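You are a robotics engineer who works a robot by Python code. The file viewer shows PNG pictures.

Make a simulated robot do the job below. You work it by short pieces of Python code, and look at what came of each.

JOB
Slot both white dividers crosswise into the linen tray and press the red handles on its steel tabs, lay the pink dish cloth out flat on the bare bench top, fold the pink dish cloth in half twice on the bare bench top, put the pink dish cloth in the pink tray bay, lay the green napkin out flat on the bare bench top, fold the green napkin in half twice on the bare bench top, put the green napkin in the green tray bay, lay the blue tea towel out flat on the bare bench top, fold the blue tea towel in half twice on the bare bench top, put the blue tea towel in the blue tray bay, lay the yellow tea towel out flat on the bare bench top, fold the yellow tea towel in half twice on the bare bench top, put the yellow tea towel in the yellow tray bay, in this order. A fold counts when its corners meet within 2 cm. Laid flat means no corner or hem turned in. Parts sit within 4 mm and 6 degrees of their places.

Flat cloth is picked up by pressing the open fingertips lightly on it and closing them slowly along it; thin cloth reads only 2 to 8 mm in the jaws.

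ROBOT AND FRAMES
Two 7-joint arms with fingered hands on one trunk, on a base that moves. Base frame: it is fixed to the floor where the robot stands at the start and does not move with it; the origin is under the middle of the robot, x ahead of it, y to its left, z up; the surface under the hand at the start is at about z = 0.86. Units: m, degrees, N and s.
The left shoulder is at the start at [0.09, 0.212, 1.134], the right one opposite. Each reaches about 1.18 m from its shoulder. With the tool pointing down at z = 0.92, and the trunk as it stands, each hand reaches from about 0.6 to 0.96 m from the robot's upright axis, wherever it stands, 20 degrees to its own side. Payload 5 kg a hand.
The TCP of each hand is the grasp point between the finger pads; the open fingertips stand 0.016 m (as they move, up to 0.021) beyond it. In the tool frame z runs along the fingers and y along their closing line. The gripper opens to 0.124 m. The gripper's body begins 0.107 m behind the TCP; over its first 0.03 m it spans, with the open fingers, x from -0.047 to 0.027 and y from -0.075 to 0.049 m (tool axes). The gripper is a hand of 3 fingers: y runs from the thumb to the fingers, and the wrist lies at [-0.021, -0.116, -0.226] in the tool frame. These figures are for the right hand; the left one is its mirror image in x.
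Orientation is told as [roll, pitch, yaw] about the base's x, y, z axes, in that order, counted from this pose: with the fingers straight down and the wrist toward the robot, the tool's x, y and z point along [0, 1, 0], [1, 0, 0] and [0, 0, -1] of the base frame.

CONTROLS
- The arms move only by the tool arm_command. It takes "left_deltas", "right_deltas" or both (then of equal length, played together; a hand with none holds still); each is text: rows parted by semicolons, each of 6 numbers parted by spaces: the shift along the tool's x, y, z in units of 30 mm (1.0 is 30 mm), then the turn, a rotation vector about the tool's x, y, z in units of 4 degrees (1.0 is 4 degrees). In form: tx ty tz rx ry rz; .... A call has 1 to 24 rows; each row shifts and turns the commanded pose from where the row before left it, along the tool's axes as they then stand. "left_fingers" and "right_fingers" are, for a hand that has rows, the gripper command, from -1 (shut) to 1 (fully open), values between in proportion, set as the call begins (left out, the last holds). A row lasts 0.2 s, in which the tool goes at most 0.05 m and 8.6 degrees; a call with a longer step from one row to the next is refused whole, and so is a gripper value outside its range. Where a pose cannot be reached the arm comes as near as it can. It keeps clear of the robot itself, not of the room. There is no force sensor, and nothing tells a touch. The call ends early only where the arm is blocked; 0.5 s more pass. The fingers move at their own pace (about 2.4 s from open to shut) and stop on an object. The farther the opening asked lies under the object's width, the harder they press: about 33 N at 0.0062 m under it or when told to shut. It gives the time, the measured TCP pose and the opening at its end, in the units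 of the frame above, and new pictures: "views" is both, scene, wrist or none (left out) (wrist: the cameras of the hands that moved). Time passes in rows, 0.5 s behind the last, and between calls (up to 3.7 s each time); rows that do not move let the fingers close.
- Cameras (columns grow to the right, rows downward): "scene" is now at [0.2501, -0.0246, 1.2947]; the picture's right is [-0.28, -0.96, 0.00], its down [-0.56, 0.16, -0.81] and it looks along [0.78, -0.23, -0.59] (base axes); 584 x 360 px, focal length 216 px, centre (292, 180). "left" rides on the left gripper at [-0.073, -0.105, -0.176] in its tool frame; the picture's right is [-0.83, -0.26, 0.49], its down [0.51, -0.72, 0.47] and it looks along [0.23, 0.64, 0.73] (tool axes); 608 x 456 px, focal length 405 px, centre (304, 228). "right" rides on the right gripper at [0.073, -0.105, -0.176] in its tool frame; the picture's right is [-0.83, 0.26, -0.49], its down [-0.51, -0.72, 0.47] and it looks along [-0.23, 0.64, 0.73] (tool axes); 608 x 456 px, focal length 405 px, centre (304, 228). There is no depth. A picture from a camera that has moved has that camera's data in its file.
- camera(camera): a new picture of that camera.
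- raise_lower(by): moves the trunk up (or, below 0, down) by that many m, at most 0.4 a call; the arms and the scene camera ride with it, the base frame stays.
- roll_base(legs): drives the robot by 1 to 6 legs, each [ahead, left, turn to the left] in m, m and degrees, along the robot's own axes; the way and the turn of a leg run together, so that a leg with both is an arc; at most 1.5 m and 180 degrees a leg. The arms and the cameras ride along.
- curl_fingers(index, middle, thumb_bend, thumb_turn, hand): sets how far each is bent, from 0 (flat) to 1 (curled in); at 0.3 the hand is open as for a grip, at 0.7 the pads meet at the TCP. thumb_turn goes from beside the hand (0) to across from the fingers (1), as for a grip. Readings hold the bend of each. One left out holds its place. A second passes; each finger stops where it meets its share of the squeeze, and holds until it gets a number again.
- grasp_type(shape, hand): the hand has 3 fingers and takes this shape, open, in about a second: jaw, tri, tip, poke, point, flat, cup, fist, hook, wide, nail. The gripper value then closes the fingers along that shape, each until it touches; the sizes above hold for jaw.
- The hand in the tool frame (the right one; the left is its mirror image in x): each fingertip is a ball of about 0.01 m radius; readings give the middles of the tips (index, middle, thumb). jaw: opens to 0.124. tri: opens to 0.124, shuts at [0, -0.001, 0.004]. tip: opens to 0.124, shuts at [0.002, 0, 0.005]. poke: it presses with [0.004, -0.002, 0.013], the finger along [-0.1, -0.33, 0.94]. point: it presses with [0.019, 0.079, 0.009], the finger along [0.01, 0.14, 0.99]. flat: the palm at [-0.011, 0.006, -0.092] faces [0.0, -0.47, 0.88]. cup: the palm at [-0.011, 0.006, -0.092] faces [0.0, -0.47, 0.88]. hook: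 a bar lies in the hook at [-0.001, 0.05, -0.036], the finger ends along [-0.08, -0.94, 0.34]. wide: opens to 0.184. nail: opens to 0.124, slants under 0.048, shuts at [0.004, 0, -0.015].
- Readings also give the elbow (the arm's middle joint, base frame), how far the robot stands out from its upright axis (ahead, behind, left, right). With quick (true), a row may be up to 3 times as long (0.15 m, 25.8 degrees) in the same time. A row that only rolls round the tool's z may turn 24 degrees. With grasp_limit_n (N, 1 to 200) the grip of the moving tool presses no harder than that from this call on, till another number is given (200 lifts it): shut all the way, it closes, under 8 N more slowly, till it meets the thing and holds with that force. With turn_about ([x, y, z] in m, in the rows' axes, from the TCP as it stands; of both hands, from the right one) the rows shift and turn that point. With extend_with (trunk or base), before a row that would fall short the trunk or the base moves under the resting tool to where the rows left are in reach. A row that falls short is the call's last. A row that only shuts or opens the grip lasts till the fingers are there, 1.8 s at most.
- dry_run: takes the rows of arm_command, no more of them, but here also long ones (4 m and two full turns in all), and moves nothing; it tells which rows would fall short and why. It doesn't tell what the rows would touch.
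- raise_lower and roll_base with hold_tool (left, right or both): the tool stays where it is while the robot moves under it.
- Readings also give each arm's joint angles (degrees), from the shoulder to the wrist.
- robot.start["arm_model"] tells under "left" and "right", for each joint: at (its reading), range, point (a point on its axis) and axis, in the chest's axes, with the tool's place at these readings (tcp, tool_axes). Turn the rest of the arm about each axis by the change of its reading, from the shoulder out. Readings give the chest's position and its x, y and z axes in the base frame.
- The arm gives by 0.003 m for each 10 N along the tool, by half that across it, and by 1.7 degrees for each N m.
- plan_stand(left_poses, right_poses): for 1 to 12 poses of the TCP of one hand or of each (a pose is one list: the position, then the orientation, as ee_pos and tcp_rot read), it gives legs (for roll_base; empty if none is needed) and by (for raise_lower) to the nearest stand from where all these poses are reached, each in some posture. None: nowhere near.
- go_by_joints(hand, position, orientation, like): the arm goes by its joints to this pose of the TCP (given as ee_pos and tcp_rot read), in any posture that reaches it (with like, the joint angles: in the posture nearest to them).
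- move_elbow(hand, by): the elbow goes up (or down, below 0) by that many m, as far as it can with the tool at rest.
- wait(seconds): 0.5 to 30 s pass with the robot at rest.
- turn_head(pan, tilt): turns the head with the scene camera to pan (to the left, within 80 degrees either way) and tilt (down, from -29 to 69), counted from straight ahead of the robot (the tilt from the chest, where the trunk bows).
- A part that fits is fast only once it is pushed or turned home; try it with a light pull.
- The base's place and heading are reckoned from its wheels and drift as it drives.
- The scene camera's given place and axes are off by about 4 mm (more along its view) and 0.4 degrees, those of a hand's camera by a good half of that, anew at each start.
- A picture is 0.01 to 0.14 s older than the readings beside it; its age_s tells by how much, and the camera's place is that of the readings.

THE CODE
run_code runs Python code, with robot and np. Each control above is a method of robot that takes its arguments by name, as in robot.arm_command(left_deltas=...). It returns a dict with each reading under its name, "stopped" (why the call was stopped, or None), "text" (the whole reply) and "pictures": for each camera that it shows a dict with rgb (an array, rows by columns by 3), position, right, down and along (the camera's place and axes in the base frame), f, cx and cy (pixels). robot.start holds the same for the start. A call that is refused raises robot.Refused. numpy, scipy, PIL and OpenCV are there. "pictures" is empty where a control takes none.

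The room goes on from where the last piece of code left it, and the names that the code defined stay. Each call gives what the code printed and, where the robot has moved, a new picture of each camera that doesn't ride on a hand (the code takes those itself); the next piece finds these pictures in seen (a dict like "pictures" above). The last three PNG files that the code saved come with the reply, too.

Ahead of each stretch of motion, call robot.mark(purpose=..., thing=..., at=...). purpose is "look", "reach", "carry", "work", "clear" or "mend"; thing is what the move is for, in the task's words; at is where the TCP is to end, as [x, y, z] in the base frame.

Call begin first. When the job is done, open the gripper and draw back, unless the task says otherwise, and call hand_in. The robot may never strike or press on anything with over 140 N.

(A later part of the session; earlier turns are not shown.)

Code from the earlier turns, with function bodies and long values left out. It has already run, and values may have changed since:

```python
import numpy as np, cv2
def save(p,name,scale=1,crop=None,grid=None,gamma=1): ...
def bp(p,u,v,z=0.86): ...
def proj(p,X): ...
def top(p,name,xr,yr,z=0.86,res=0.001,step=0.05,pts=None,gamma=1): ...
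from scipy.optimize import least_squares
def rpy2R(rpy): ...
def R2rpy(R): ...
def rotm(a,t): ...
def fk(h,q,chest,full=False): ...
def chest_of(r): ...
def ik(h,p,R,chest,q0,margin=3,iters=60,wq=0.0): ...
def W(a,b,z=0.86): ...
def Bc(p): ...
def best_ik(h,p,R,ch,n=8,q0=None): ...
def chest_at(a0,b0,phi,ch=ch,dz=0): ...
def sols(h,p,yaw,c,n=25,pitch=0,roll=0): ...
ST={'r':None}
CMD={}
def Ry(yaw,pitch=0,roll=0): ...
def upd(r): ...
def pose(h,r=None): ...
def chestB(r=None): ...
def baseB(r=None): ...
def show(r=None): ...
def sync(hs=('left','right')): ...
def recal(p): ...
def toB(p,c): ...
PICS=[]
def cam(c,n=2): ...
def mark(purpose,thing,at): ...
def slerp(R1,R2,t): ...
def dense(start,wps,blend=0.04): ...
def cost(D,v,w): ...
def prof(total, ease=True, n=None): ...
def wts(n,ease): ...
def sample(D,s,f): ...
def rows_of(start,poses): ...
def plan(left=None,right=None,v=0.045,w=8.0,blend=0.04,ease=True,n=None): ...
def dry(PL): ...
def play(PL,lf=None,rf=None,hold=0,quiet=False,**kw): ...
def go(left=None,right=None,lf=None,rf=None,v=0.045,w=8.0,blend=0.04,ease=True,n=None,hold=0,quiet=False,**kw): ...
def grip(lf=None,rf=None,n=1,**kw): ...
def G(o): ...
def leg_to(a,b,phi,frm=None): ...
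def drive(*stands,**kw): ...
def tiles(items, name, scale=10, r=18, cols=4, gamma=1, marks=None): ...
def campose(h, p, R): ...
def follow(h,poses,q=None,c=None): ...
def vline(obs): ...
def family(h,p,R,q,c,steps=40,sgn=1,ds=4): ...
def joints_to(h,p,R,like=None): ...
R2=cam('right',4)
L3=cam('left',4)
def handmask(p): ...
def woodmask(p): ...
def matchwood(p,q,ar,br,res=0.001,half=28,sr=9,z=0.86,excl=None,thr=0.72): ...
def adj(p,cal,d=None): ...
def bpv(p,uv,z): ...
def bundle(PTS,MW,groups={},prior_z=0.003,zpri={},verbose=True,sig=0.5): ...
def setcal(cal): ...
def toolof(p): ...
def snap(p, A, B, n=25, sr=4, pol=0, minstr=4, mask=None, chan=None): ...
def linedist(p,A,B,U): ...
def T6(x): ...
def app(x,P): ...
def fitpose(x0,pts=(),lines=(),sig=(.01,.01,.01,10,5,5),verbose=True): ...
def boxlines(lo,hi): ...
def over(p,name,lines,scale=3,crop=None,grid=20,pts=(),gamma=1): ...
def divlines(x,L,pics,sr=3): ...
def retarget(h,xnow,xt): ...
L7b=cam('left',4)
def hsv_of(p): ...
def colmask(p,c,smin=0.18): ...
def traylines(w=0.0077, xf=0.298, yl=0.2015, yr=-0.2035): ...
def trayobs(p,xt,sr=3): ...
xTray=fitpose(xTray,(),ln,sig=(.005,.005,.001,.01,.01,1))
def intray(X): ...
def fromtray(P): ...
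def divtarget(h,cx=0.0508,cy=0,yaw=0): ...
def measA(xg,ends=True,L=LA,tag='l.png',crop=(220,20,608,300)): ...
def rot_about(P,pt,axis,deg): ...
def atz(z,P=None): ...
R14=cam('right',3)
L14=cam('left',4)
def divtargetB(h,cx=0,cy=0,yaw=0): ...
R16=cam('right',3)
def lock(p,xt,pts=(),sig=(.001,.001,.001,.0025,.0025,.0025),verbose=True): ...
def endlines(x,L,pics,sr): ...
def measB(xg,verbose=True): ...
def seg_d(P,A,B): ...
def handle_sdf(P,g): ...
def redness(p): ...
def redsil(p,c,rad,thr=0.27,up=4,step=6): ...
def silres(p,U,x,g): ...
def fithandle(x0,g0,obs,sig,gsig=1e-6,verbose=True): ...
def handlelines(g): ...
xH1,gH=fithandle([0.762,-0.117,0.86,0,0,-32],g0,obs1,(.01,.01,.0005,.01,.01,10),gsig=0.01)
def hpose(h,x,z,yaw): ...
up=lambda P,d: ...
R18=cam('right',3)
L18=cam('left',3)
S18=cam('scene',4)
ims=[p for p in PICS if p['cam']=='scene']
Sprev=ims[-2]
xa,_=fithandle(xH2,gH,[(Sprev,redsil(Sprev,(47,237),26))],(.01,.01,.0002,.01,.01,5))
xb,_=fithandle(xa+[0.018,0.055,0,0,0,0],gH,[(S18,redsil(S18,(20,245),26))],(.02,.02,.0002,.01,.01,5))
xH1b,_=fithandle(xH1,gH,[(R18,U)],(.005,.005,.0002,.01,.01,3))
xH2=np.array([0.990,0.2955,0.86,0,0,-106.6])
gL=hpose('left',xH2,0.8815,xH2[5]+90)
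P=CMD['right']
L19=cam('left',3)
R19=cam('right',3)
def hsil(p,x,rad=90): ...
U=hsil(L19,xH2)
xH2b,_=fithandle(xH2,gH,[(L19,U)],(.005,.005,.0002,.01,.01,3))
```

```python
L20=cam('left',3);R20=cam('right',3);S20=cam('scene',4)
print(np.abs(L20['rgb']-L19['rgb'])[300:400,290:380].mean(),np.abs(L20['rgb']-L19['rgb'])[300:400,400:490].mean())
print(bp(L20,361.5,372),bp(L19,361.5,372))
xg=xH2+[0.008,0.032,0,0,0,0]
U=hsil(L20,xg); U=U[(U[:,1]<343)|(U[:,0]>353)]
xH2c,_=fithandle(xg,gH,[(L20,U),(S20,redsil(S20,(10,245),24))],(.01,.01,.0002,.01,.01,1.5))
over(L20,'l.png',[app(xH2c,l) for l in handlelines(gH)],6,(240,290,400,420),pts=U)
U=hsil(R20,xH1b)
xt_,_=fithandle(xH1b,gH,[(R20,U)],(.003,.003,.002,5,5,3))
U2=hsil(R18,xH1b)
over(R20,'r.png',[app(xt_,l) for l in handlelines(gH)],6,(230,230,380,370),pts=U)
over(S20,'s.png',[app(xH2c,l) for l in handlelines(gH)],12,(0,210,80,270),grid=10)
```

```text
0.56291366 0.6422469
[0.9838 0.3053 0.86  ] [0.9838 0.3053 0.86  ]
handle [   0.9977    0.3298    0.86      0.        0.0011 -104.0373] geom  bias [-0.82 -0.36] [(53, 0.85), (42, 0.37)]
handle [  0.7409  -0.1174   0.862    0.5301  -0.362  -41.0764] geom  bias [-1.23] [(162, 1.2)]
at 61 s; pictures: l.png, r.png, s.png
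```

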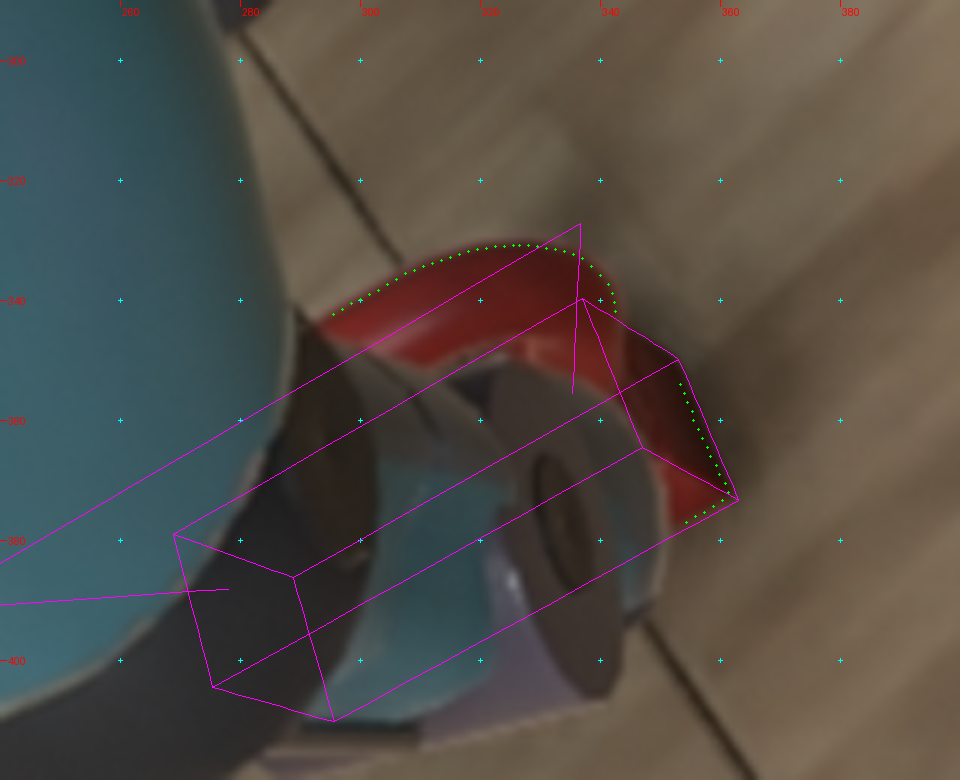

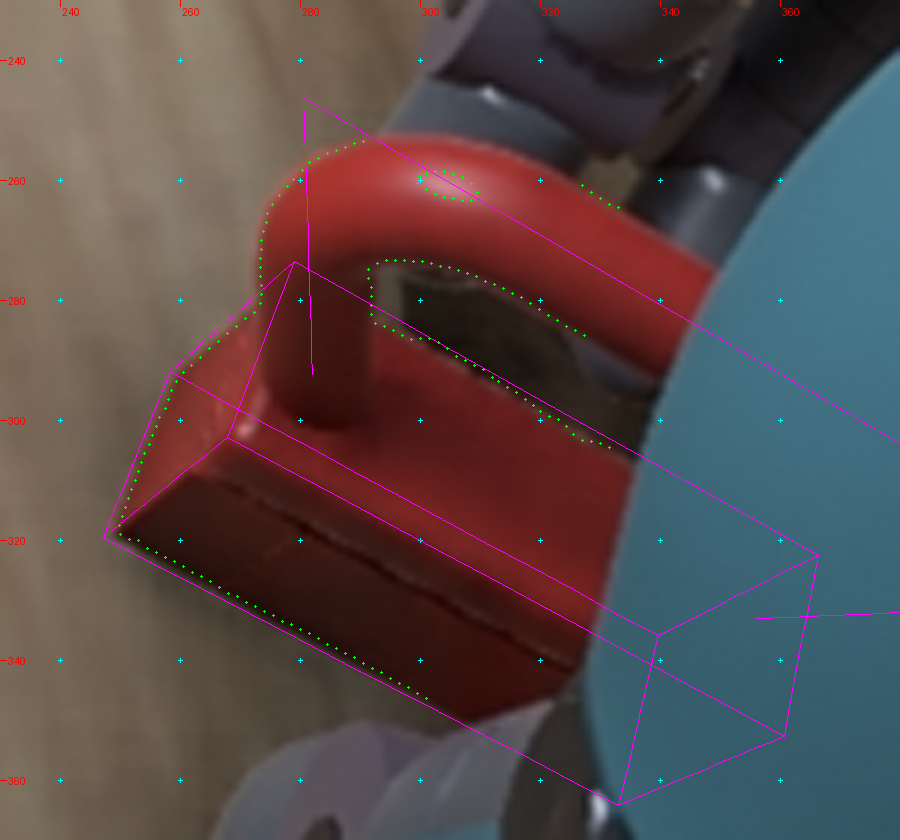

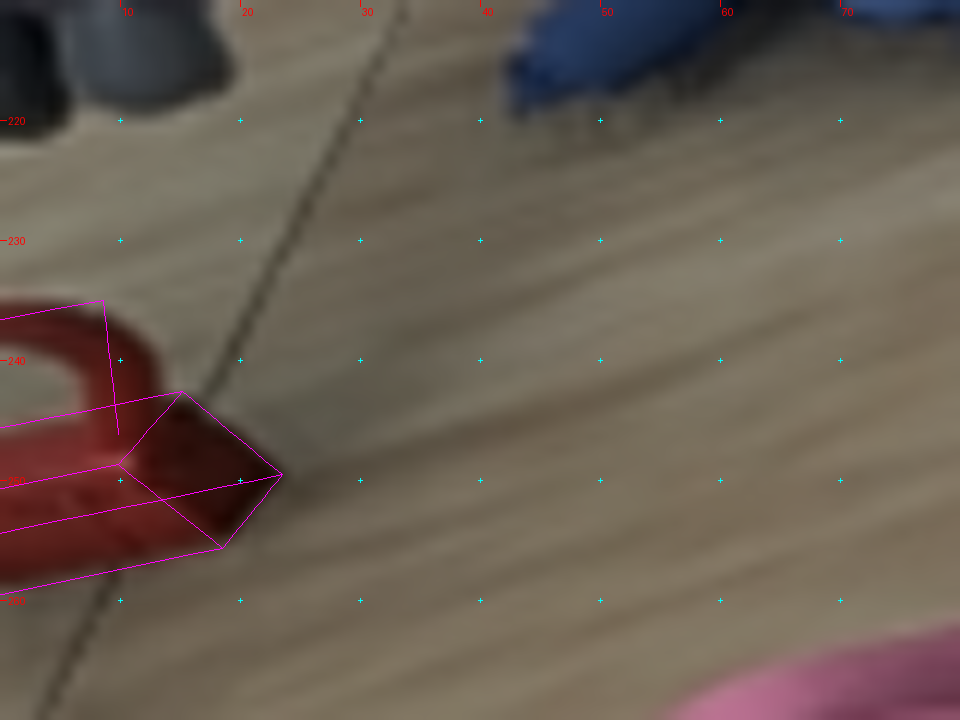

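```python
xH2=np.array([0.9985,0.3298,0.86,0,0,-105.5]); gL=hpose('left',xH2,0.8815,xH2[5]+90)
mark('reach','red handles',gL[0])
go(right=[CMD['right']],left=[(gL[0]+[0.001,0,0.065],gL[1])],rf=-1,v=0.02,hold=2)
print(ST['r']['right_fingertips'])
L21=cam('left',3);R21=cam('right',3)
U=hsil(L21,xH2); xH2b,_=fithandle(xH2,gH,[(L21,U)],(.005,.005,.0002,.01,.01,3)); print(xH2b[:3]-toolof(L21)[0])
over(L21,'l.png',[app(xH2b,l) for l in handlelines(gH)],4,(208,220,458,456),pts=U);over(R21,'r.png',[app(xt_,l) for l in handlelines(gH)],4,(180,200,430,436))
```

```text
t 61.8 stopped: None base [  0.1485  -0.0008 -14.7   ] chest z 1.1447
  left [0.9987 0.3286 0.9462] [ -0.1   0.  -15.5] open 0.0443 elb [0.52 0.6  1.11] q [104  80 -63 102  75 -63  22] err [-0.   1.7 -0.3]
  right [ 0.7382 -0.1133  0.8825] [ 0.1 -0.2 48.9] open 0.0099 elb [ 0.47 -0.6   1.05] q [111  41 -79 124  71 -62  20] err [0.6 0.6 2.5]
[[0.0087, 0.0149, 0.0064], [-0.0162, 0.0145, 0.0067], [0.0002, -0.0213, 0.004]]
handle [   0.9992    0.3294    0.8607   -0.0059    0.0017 -104.0726] geom  bias [-1.31] [(290, 1.24)]
[ 0.0004  0.0004 -0.0862]
at 62 s; pictures: scene, l.png, r.png
```

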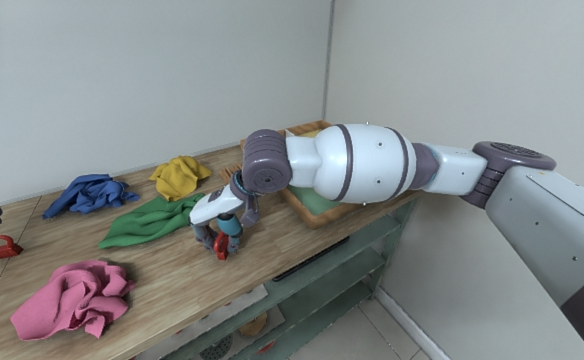

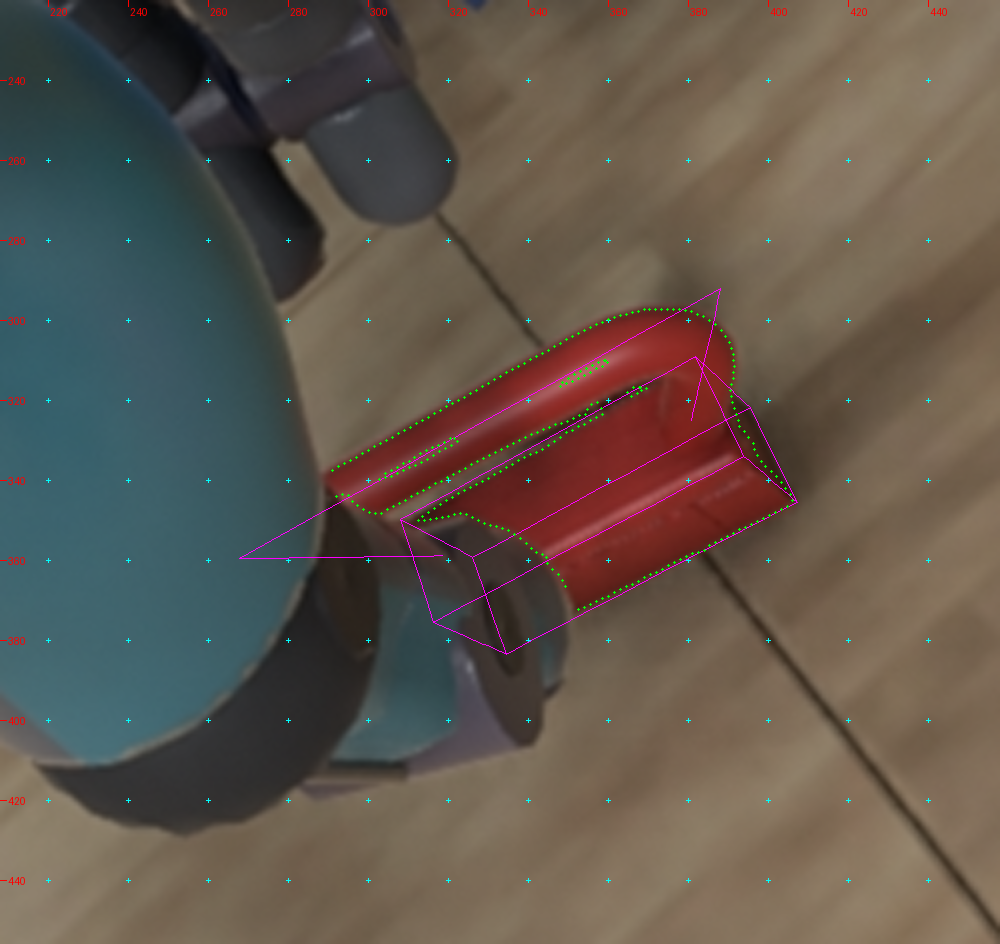

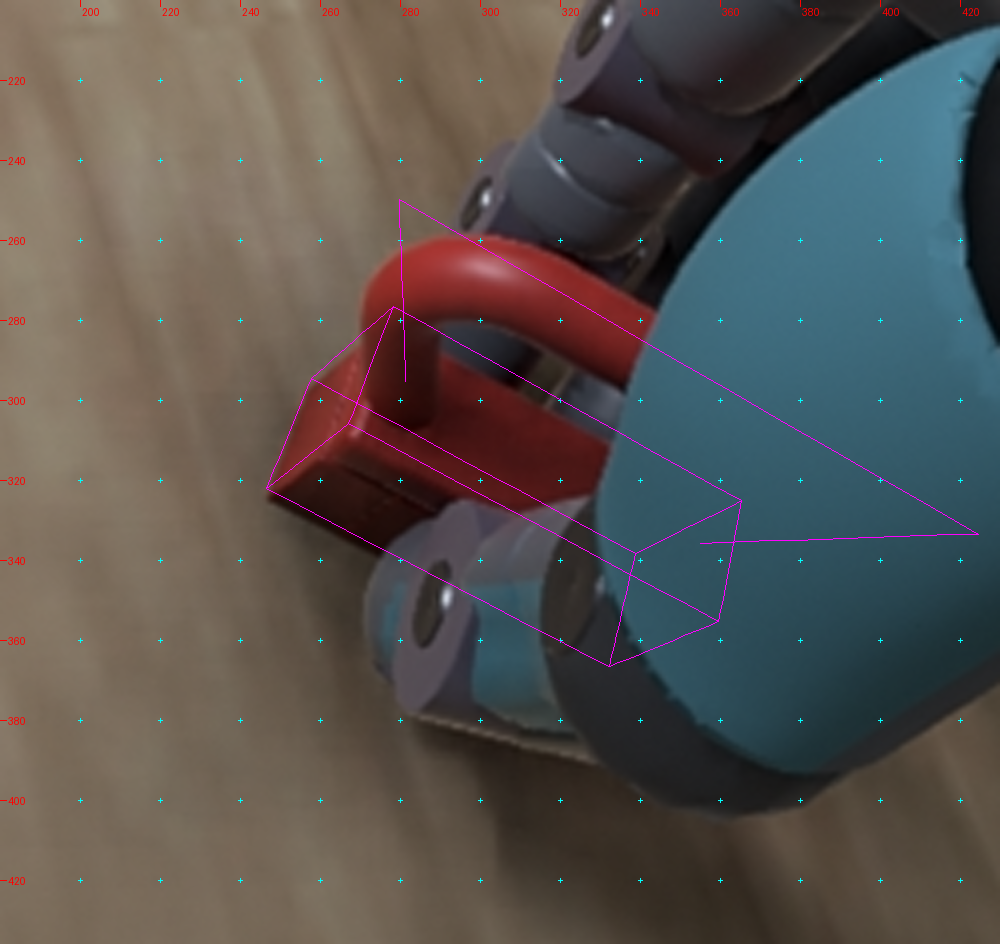

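```python
P=CMD['left']
go(left=[(P[0]+[-0.0004,-0.0022,-0.0647],Ry(-14.8))],v=0.022)
grip(lf=-1,n=1)
print(ST['r']['left_fingertips'],ST['r']['right_fingertips'])
L22=cam('left',3)
mark('carry','red handles',(0.937,-0.748,0.935))
go(left=[up(CMD['left'],0.10)],right=[up(CMD['right'],0.10)],v=0.035)
L23=cam('left',3);R23=cam('right',3);S23=cam('scene',4)
print(ST['r']['left_fingertips'],ST['r']['right_fingertips'])
def inhand(h,p,x0,extra=(),sig=(.002,.002,.001,4,3,3)):
    U=hsil(p,x0); x,_=fithandle(x0,gH,[(p,U)]+list(extra),sig)
    tp,tR=toolof(p); R,t=T6(x); print(' in tool: bottom centre',tR.T@(t-tp),'up',tR.T@R[:,2],'long',tR.T@R[:,0])
    over(p,h[0]+'.png',[app(x,l) for l in handlelines(gH)],6,(220,230,390,380),pts=U)
    return x
xr=inhand('right',R23,xt_+[0,0,0.098,0,0,0]); xl=inhand('left',L23,xH2b+[0,0,0.1,0,0,0])
```

```text
t 63.2 stopped: None base [  0.1485  -0.0008 -14.7   ] chest z 1.1449
  left [0.9976 0.326  0.8818] [  0.    0.2 -15. ] open 0.0443 elb [0.51 0.6  1.1 ] q [101  81 -68 102  72 -56  25] err [-0.7  1.3  0. ]
  right [ 0.7379 -0.1136  0.8821] [ 0.2 -0.1 48.9] open 0.0094 elb [ 0.47 -0.6   1.05] q [111  41 -79 124  71 -62  20] err [0.3 0.3 2.1]
t 65.3 stopped: None base [  0.1485  -0.0008 -14.7   ] chest z 1.1449
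  left [0.9978 0.3258 0.8817] [ -0.1   0.2 -15. ] open 0.0102 elb [0.51 0.6  1.1 ] q [101  81 -68 102  72 -56  25] err [-0.5  1.1 -0.1]
  right [ 0.738  -0.1136  0.882 ] [ 0.2 -0.1 48.9] open 0.0094 elb [ 0.47 -0.6   1.05] q [111  41 -79 124  71 -62  20] err [0.4 0.3 2. ]
[[-0.003, 0.0152, 0.0037], [0.0164, 0.0118, 0.0036], [0.0007, -0.0168, 0.0024]] [[0.0064, 0.0137, 0.0055], [-0.0149, 0.014, 0.0047], [-0.0002, -0.0184, 0.0027]]
t 66.6 stopped: None base [  0.1484  -0.0007 -14.7   ] chest z 1.1441
  left [0.9967 0.3247 0.9818] [ -0.1   0.2 -15. ] open 0.0099 elb [0.52 0.6  1.12] q [107  80 -62 102  76 -68  22] err [-1.6  0.   0. ]
  right [ 0.7375 -0.1157  0.9815] [ 0.1 -0.2 49. ] open 0.0094 elb [ 0.48 -0.6   1.11] q [118  40 -74 123  81 -68  20] err [-0.2 -1.8  1.5]
[[-0.0039, 0.0145, 0.0052], [0.0146, 0.0132, 0.0046], [0.0012, -0.0174, 0.0022]] [[0.0064, 0.0137, 0.0055], [-0.0149, 0.014, 0.0047], [-0.0002, -0.0184, 0.0027]]
handle [  0.7402  -0.1213   0.9598   0.573   -1.0192 -41.9267] geom  bias [-1.37] [(92, 1.37)]
 in tool: bottom centre [-0.0069 -0.0014  0.0218] up [ 0.0164 -0.0055 -0.9999] long [-0.9998 -0.0129 -0.0163]
handle [  0.9925   0.3284   0.9519 -13.1935   3.5351 -91.2816] geom  bias [-9.15] [(131, 9.16)]
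 in tool: bottom centre [ 0.0019 -0.0074  0.0302] up [-0.0061  0.2354 -0.9718] long [-0.9699  0.2352  0.0632]
at 67 s; pictures: scene, r.png, l.png
```

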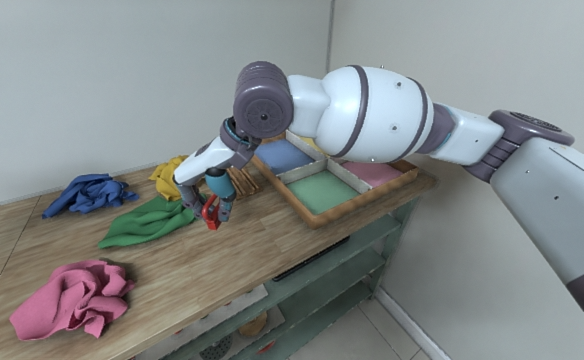

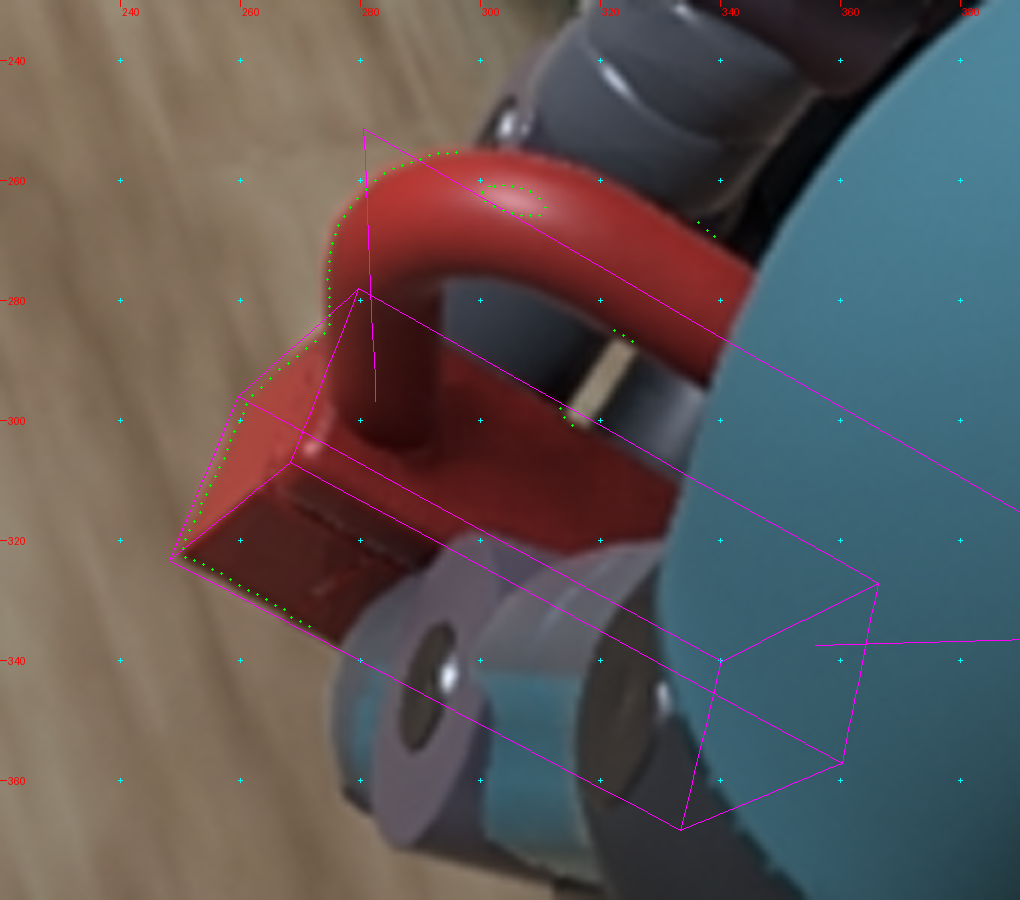

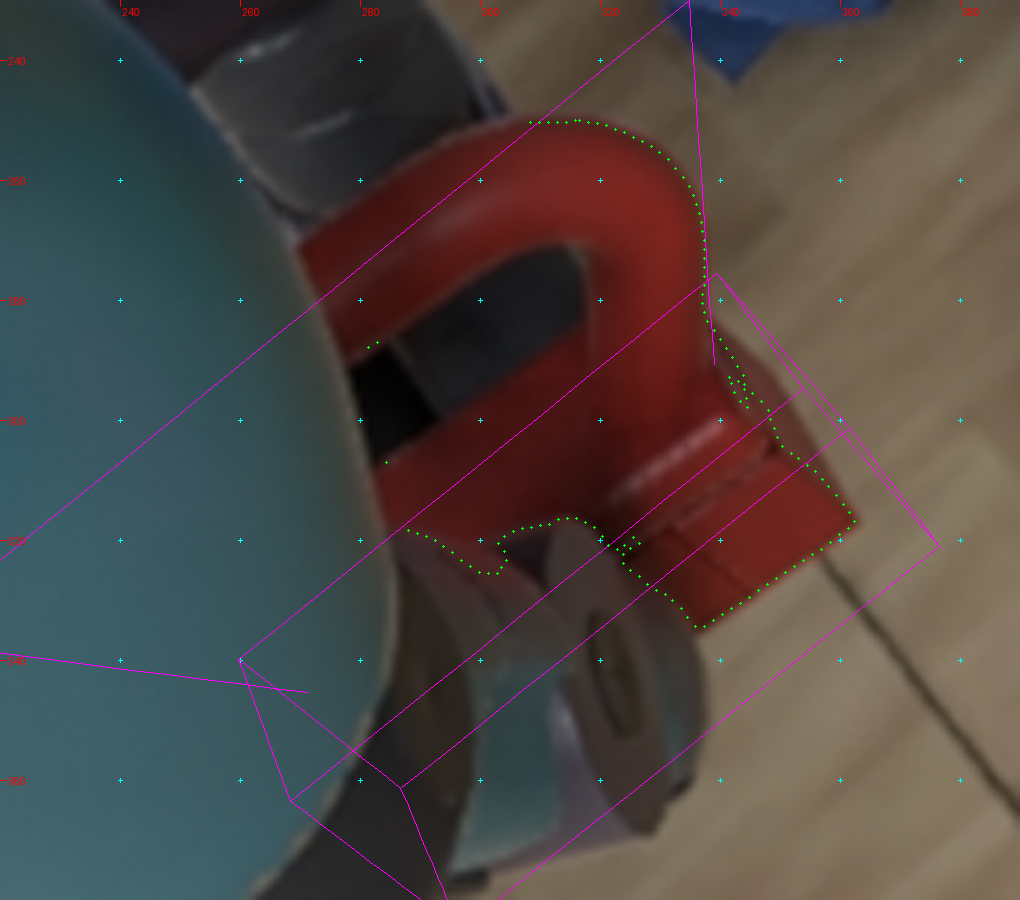

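```python
THP=np.array([(270,333),(287,320),(292,313),(312,313),(324,312),(331,293),(342,268),(400,190),(420,420),(262,420)])
def hsil2(p,x,thr=0.22,rad=90):
    H,Wd=p['rgb'].shape[:2]; U=redsil(p,proj(p,app(x,(0,0,0.03))),rad,thr=thr)
    m=np.zeros((H,Wd),np.uint8); poly=THP if p['cam']=='right' else np.c_[610-THP[:,0],THP[:,1]-2]; cv2.fillPoly(m,[poly.astype(np.int32)],1)
    U=U[m[U[:,1].astype(int),U[:,0].astype(int)]==0]
    r=silres(p,U,x,gH); return U[r>-6.5]
def fithandle2(x0,obs,sig,bias=-0.8,xs0=None):
    x0=np.array(x0,float); xs=np.r_[[.001]*3,[1]*3]; y0=x0 if xs0 is None else xs0
    def f(z):
        y=y0+z*xs; return np.concatenate([(y-x0)/sig]+[(silres(p,U,y,gH)-(bias if p['cam']!='scene' else -0.3))/0.5/np.sqrt(max(1,len(U)/30)) for p,U in obs])
    s=least_squares(f,np.zeros(6),loss='soft_l1',jac=lambda z:(lambda f0:np.array([(f(z+0.05*e)-f0)/0.05 for e in np.eye(6)]).T)(f(z)),max_nfev=25)
    y=y0+s.x*xs; print('handle',np.round(y,4),'sd',np.round(np.sqrt(np.diag(np.linalg.inv(s.jac.T@s.jac))),2),[(len(U),round(float(np.median(silres(p,U,y,gH))),2),round(float(np.std(silres(p,U,y,gH))),2)) for p,U in obs]); return y
def inhand(h,p,x0,extra=(),sig=(.002,.002,.001,4,3,4),thr=0.22):
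    x=np.array(x0,float)
    for it in range(2):
        U=hsil2(p,x,thr); x=fithandle2(x0,[(p,U)]+list(extra),sig,xs0=x)
    tp,tR=toolof(p); R,t=T6(x); print(' in tool: bottom centre',tR.T@(t-tp),'up',tR.T@R[:,2],'long',tR.T@R[:,0])
    over(p,h[0]+'.png',[app(x,l) for l in handlelines(gH)],6,(220,230,390,380),pts=U)
    return x
xr=inhand('right',R23,xr,extra=[(S23,redsil(S23,proj(S23,xr[:3]+[0,0,0.01]),9))][:0])
xl=inhand('left',L23,np.r_[toolof(L23)[0]+[0.0,0.004,-0.0215],0,0,-101],thr=0.2)
```

```text
handle [  0.7398  -0.1218   0.9601  -1.3648  -0.9283 -42.7625] sd [0.39 0.23 0.67 0.24 0.24 0.5 ] [(162, -0.83, 1.67)]
handle [  0.7396  -0.1218   0.9602  -1.4809  -0.9398 -43.0509] sd [0.47 0.22 0.78 0.29 0.22 0.52] [(153, -0.72, 0.54)]
 in tool: bottom centre [-0.0068 -0.0021  0.0214] up [ 0.014   0.0307 -0.9995] long [-0.9994 -0.0325 -0.015 ]
handle [  0.9968   0.3304   0.9621   0.0019   1.2509 -97.0324] sd [0.76 0.18 1.19 0.33 0.21 0.53] [(154, -0.7, 0.5)]
handle [  0.9968   0.3304   0.9621   0.0018   1.2509 -97.0324] sd [0.76 0.18 1.19 0.33 0.21 0.53] [(154, -0.7, 0.5)]
 in tool: bottom centre [ 0.0049 -0.0038  0.0199] up [-0.0233  0.0024 -0.9997] long [-0.9903  0.137   0.0234]
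at 67 s; pictures: r.png, l.png
```

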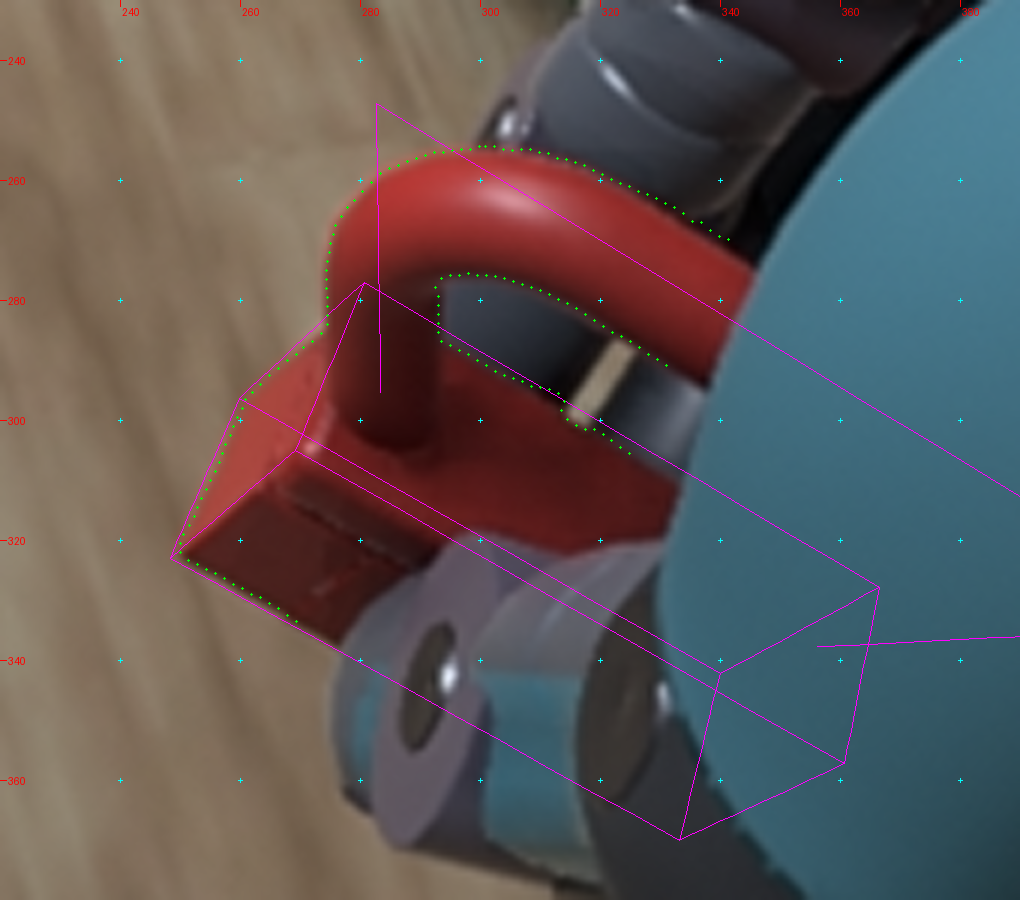

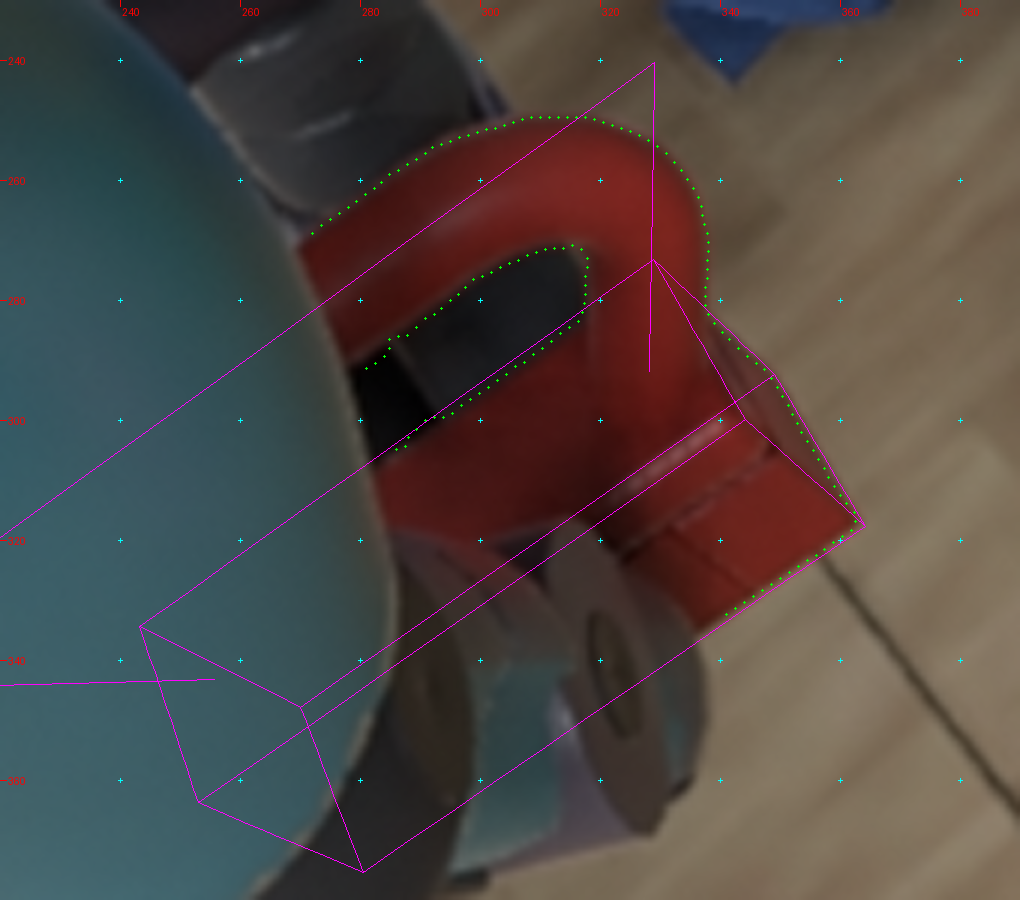

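```python
tabL=fromtray((0.0505,0.2105,0.0605)); tabR=fromtray((0.0505,-0.2105,0.0605)); print(tabL,tabR)
def htarget(tab,h,dy=0): return np.r_[tab+[0,0,h],0,0,xTray[5]-180+dy]
tR_=retarget('right',xr,htarget(tabR,0.02)); tL_=retarget('left',xl,htarget(tabL,0.02))
print(tR_[0],R2rpy(tR_[1]),tL_[0],R2rpy(tL_[1]))
PL=plan(right=[((0.86,-0.45,1.02),Ry(-20)),up(tR_,0.04),tR_],left=[((0.97,0.0,1.02),Ry(-55)),up(tL_,0.04),tL_],v=0.042,w=7.5)
print(len(PL['left']),dry(PL)['text'][:100])
play(PL)
L24=cam('left',3);R24=cam('right',3);S24=cam('scene',6)
for p in (L24,R24,S24): lock(p,xTray)
def tablines(t): 
    return [t+np.array([(-.0155,y,-.016),(-.0155,y,-.004),(-.0115,y,0),(.0115,y,0),(.0155,y,-.004),(.0155,y,-.016)]) for y in(-.003,.003)]
over(L24,'l.png',tablines(tabL)+[app(htarget(tabL,0.02),l) for l in handlelines(gH)],3,(200,50,608,456));over(R24,'r.png',tablines(tabR)+[app(htarget(tabR,0.02),l) for l in handlelines(gH)],3,(0,50,408,456))
```

```text
[ 0.9357 -0.3275  0.9268] [ 0.9373 -0.7485  0.9267]
[ 0.9439 -0.7524  0.9668] [  0.8862  -1.5136 -87.7362] [ 0.9308 -0.3297  0.9665] [ -1.2396  -0.1673 -97.5533]
21 every row is in reach
left fingertips at the last pose, as now bent (base frame): [[0.804, -0.571, 0
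t 71.4 stopped: None base [  0.1485  -0.0008 -14.7   ] chest z 1.1467
  left [ 0.9295 -0.3278  0.9644] [ -1.   -0.1 -97.5] open 0.0091 elb [0.76 0.16 1.08] q [115  16 -67  72  95 -75 -31] err [-1.3  1.9 -2.1]
  right [ 0.9447 -0.7522  0.9649] [  0.7  -1.2 -87.5] open 0.0097 elb [ 0.48 -0.6   1.13] q [122  41 -79  58  45 -95  85] err [ 0.8  0.2 -1.9]
lock left 90 [ 0.1 -0.1 -0. ] [-0.01 -0.01 -0.03] -0.01 [23, 14] []
lock right 91 [0. 0. 0.] [0. 0. 0.] 0.0 [] []
lock scene 92 [0. 0. 0.] [0. 0. 0.] 0.0 [] []
at 71 s; pictures: scene, l.png, r.png
```

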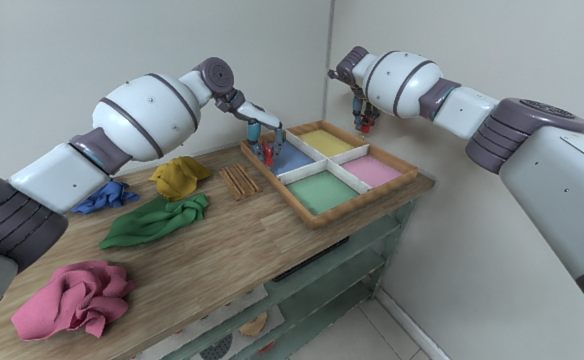

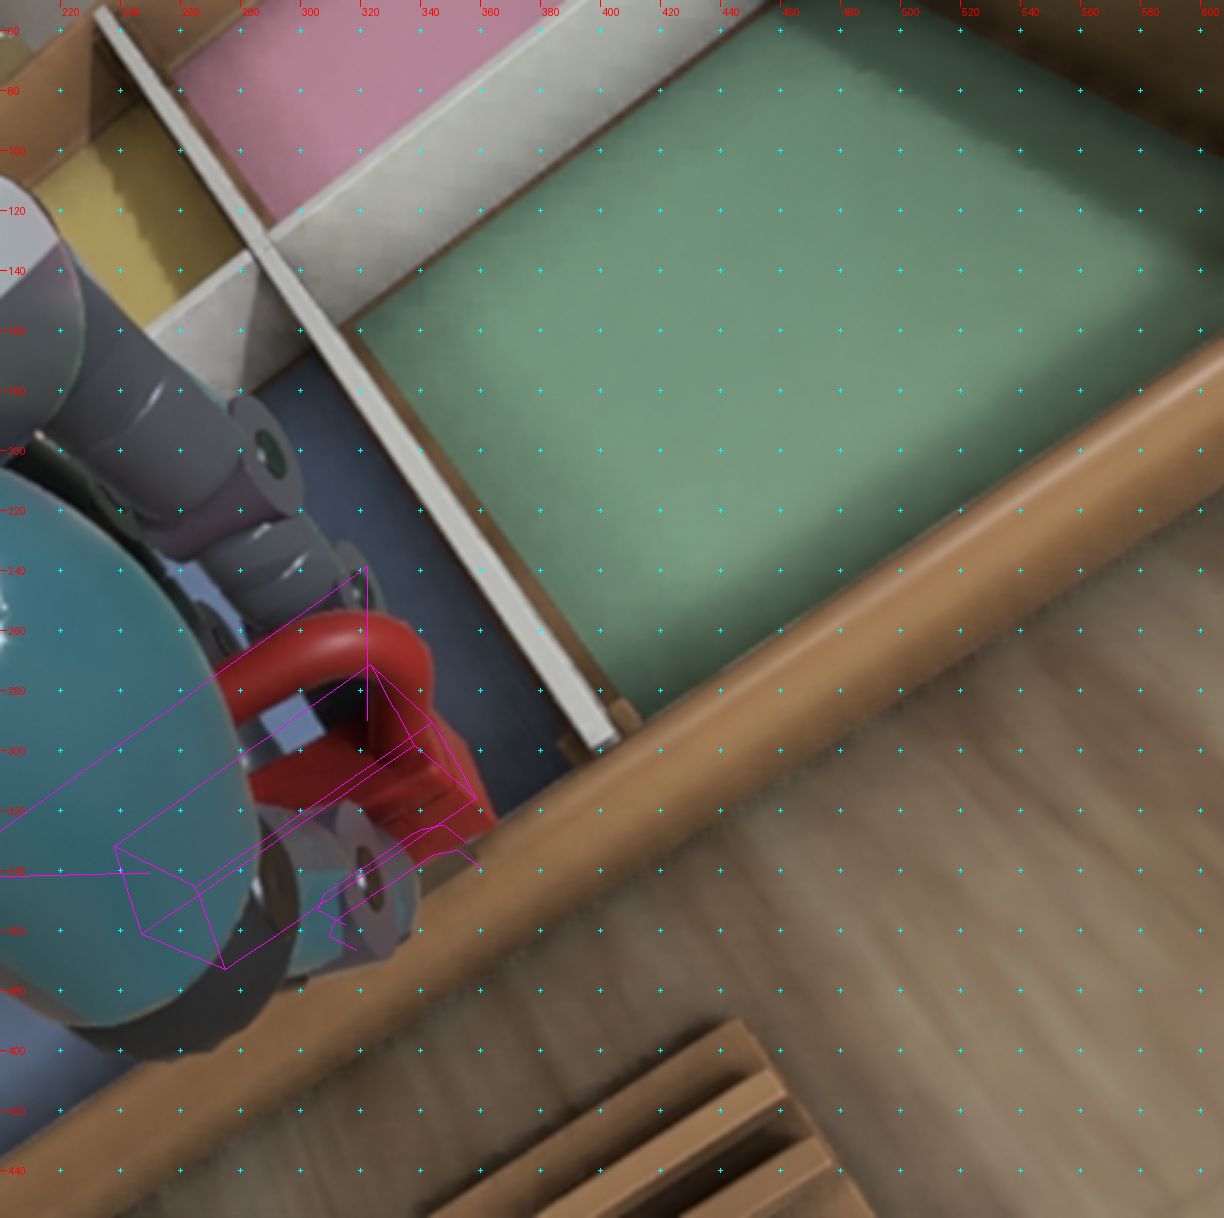

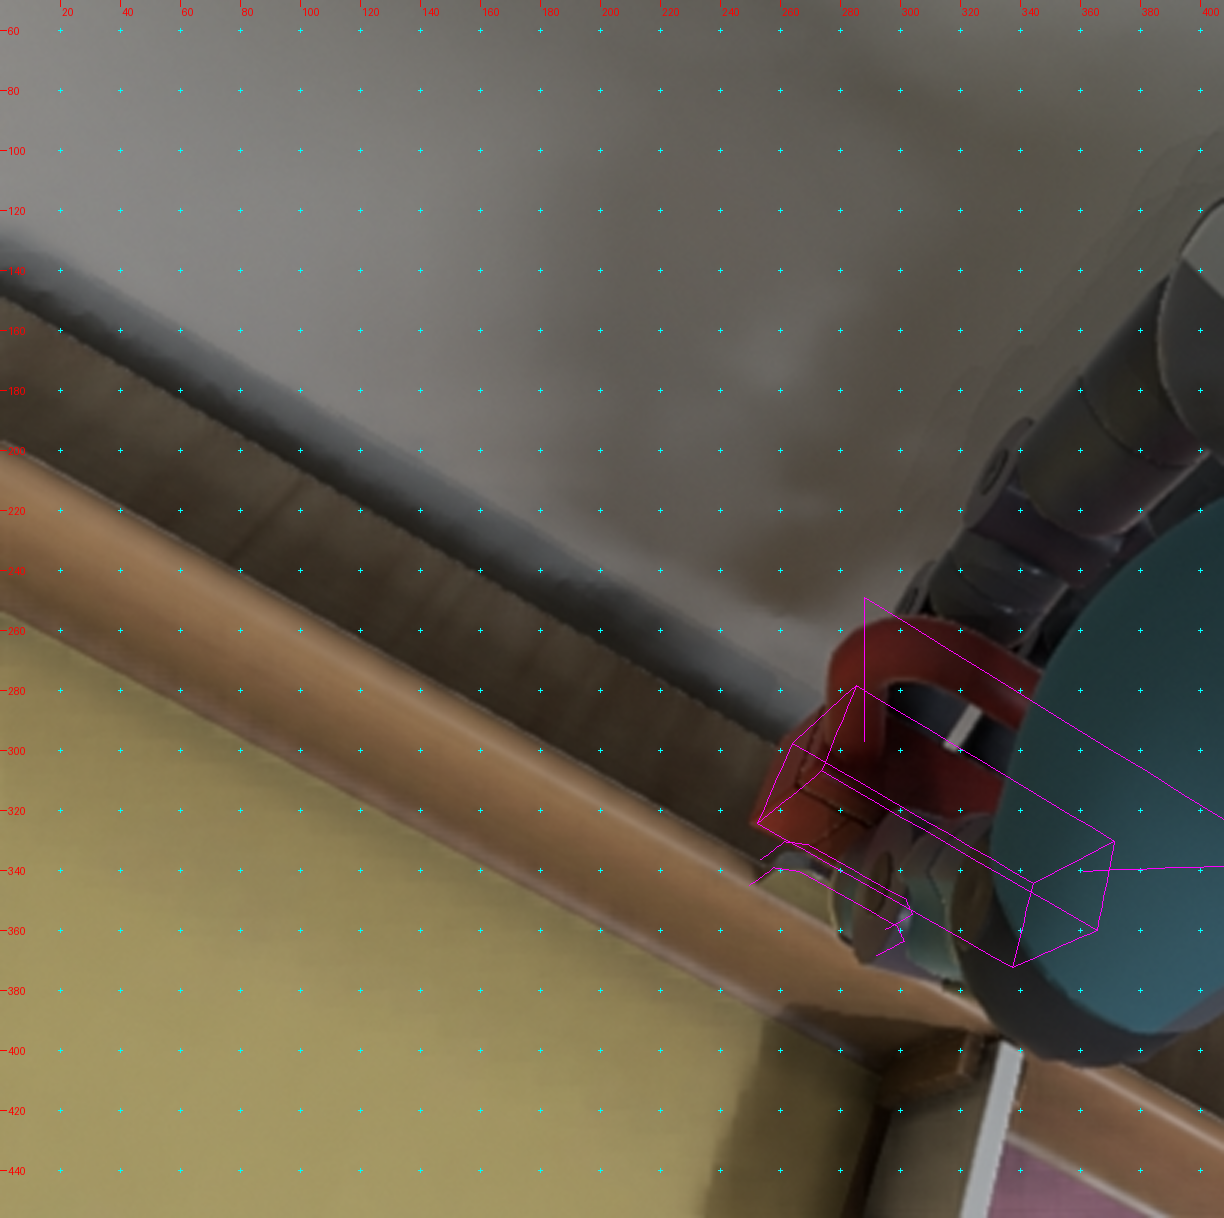

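```python
tiles([(R24,266,342),(L24,350,333),(L24,200,68),(S24,363,133),(S24,268,162),(R14,70,383)],'t.png',scale=11,r=26,cols=3,gamma=0.6,marks=tablines(tabL)+tablines(tabR))
tiles([(R16,492,378),(L7b,456,27),(L14,397,214),(L3,509,110),(R2,286,319),(L7b,280,252)],'t2.png',scale=11,r=26,cols=3,gamma=0.8,marks=tablines(tabL)+tablines(tabR))
over(R14,'r.png',tablines(tabL),12,(20,345,125,420),grid=10)
```

```text
at 71 s; pictures: t.png, t2.png, r.png
```

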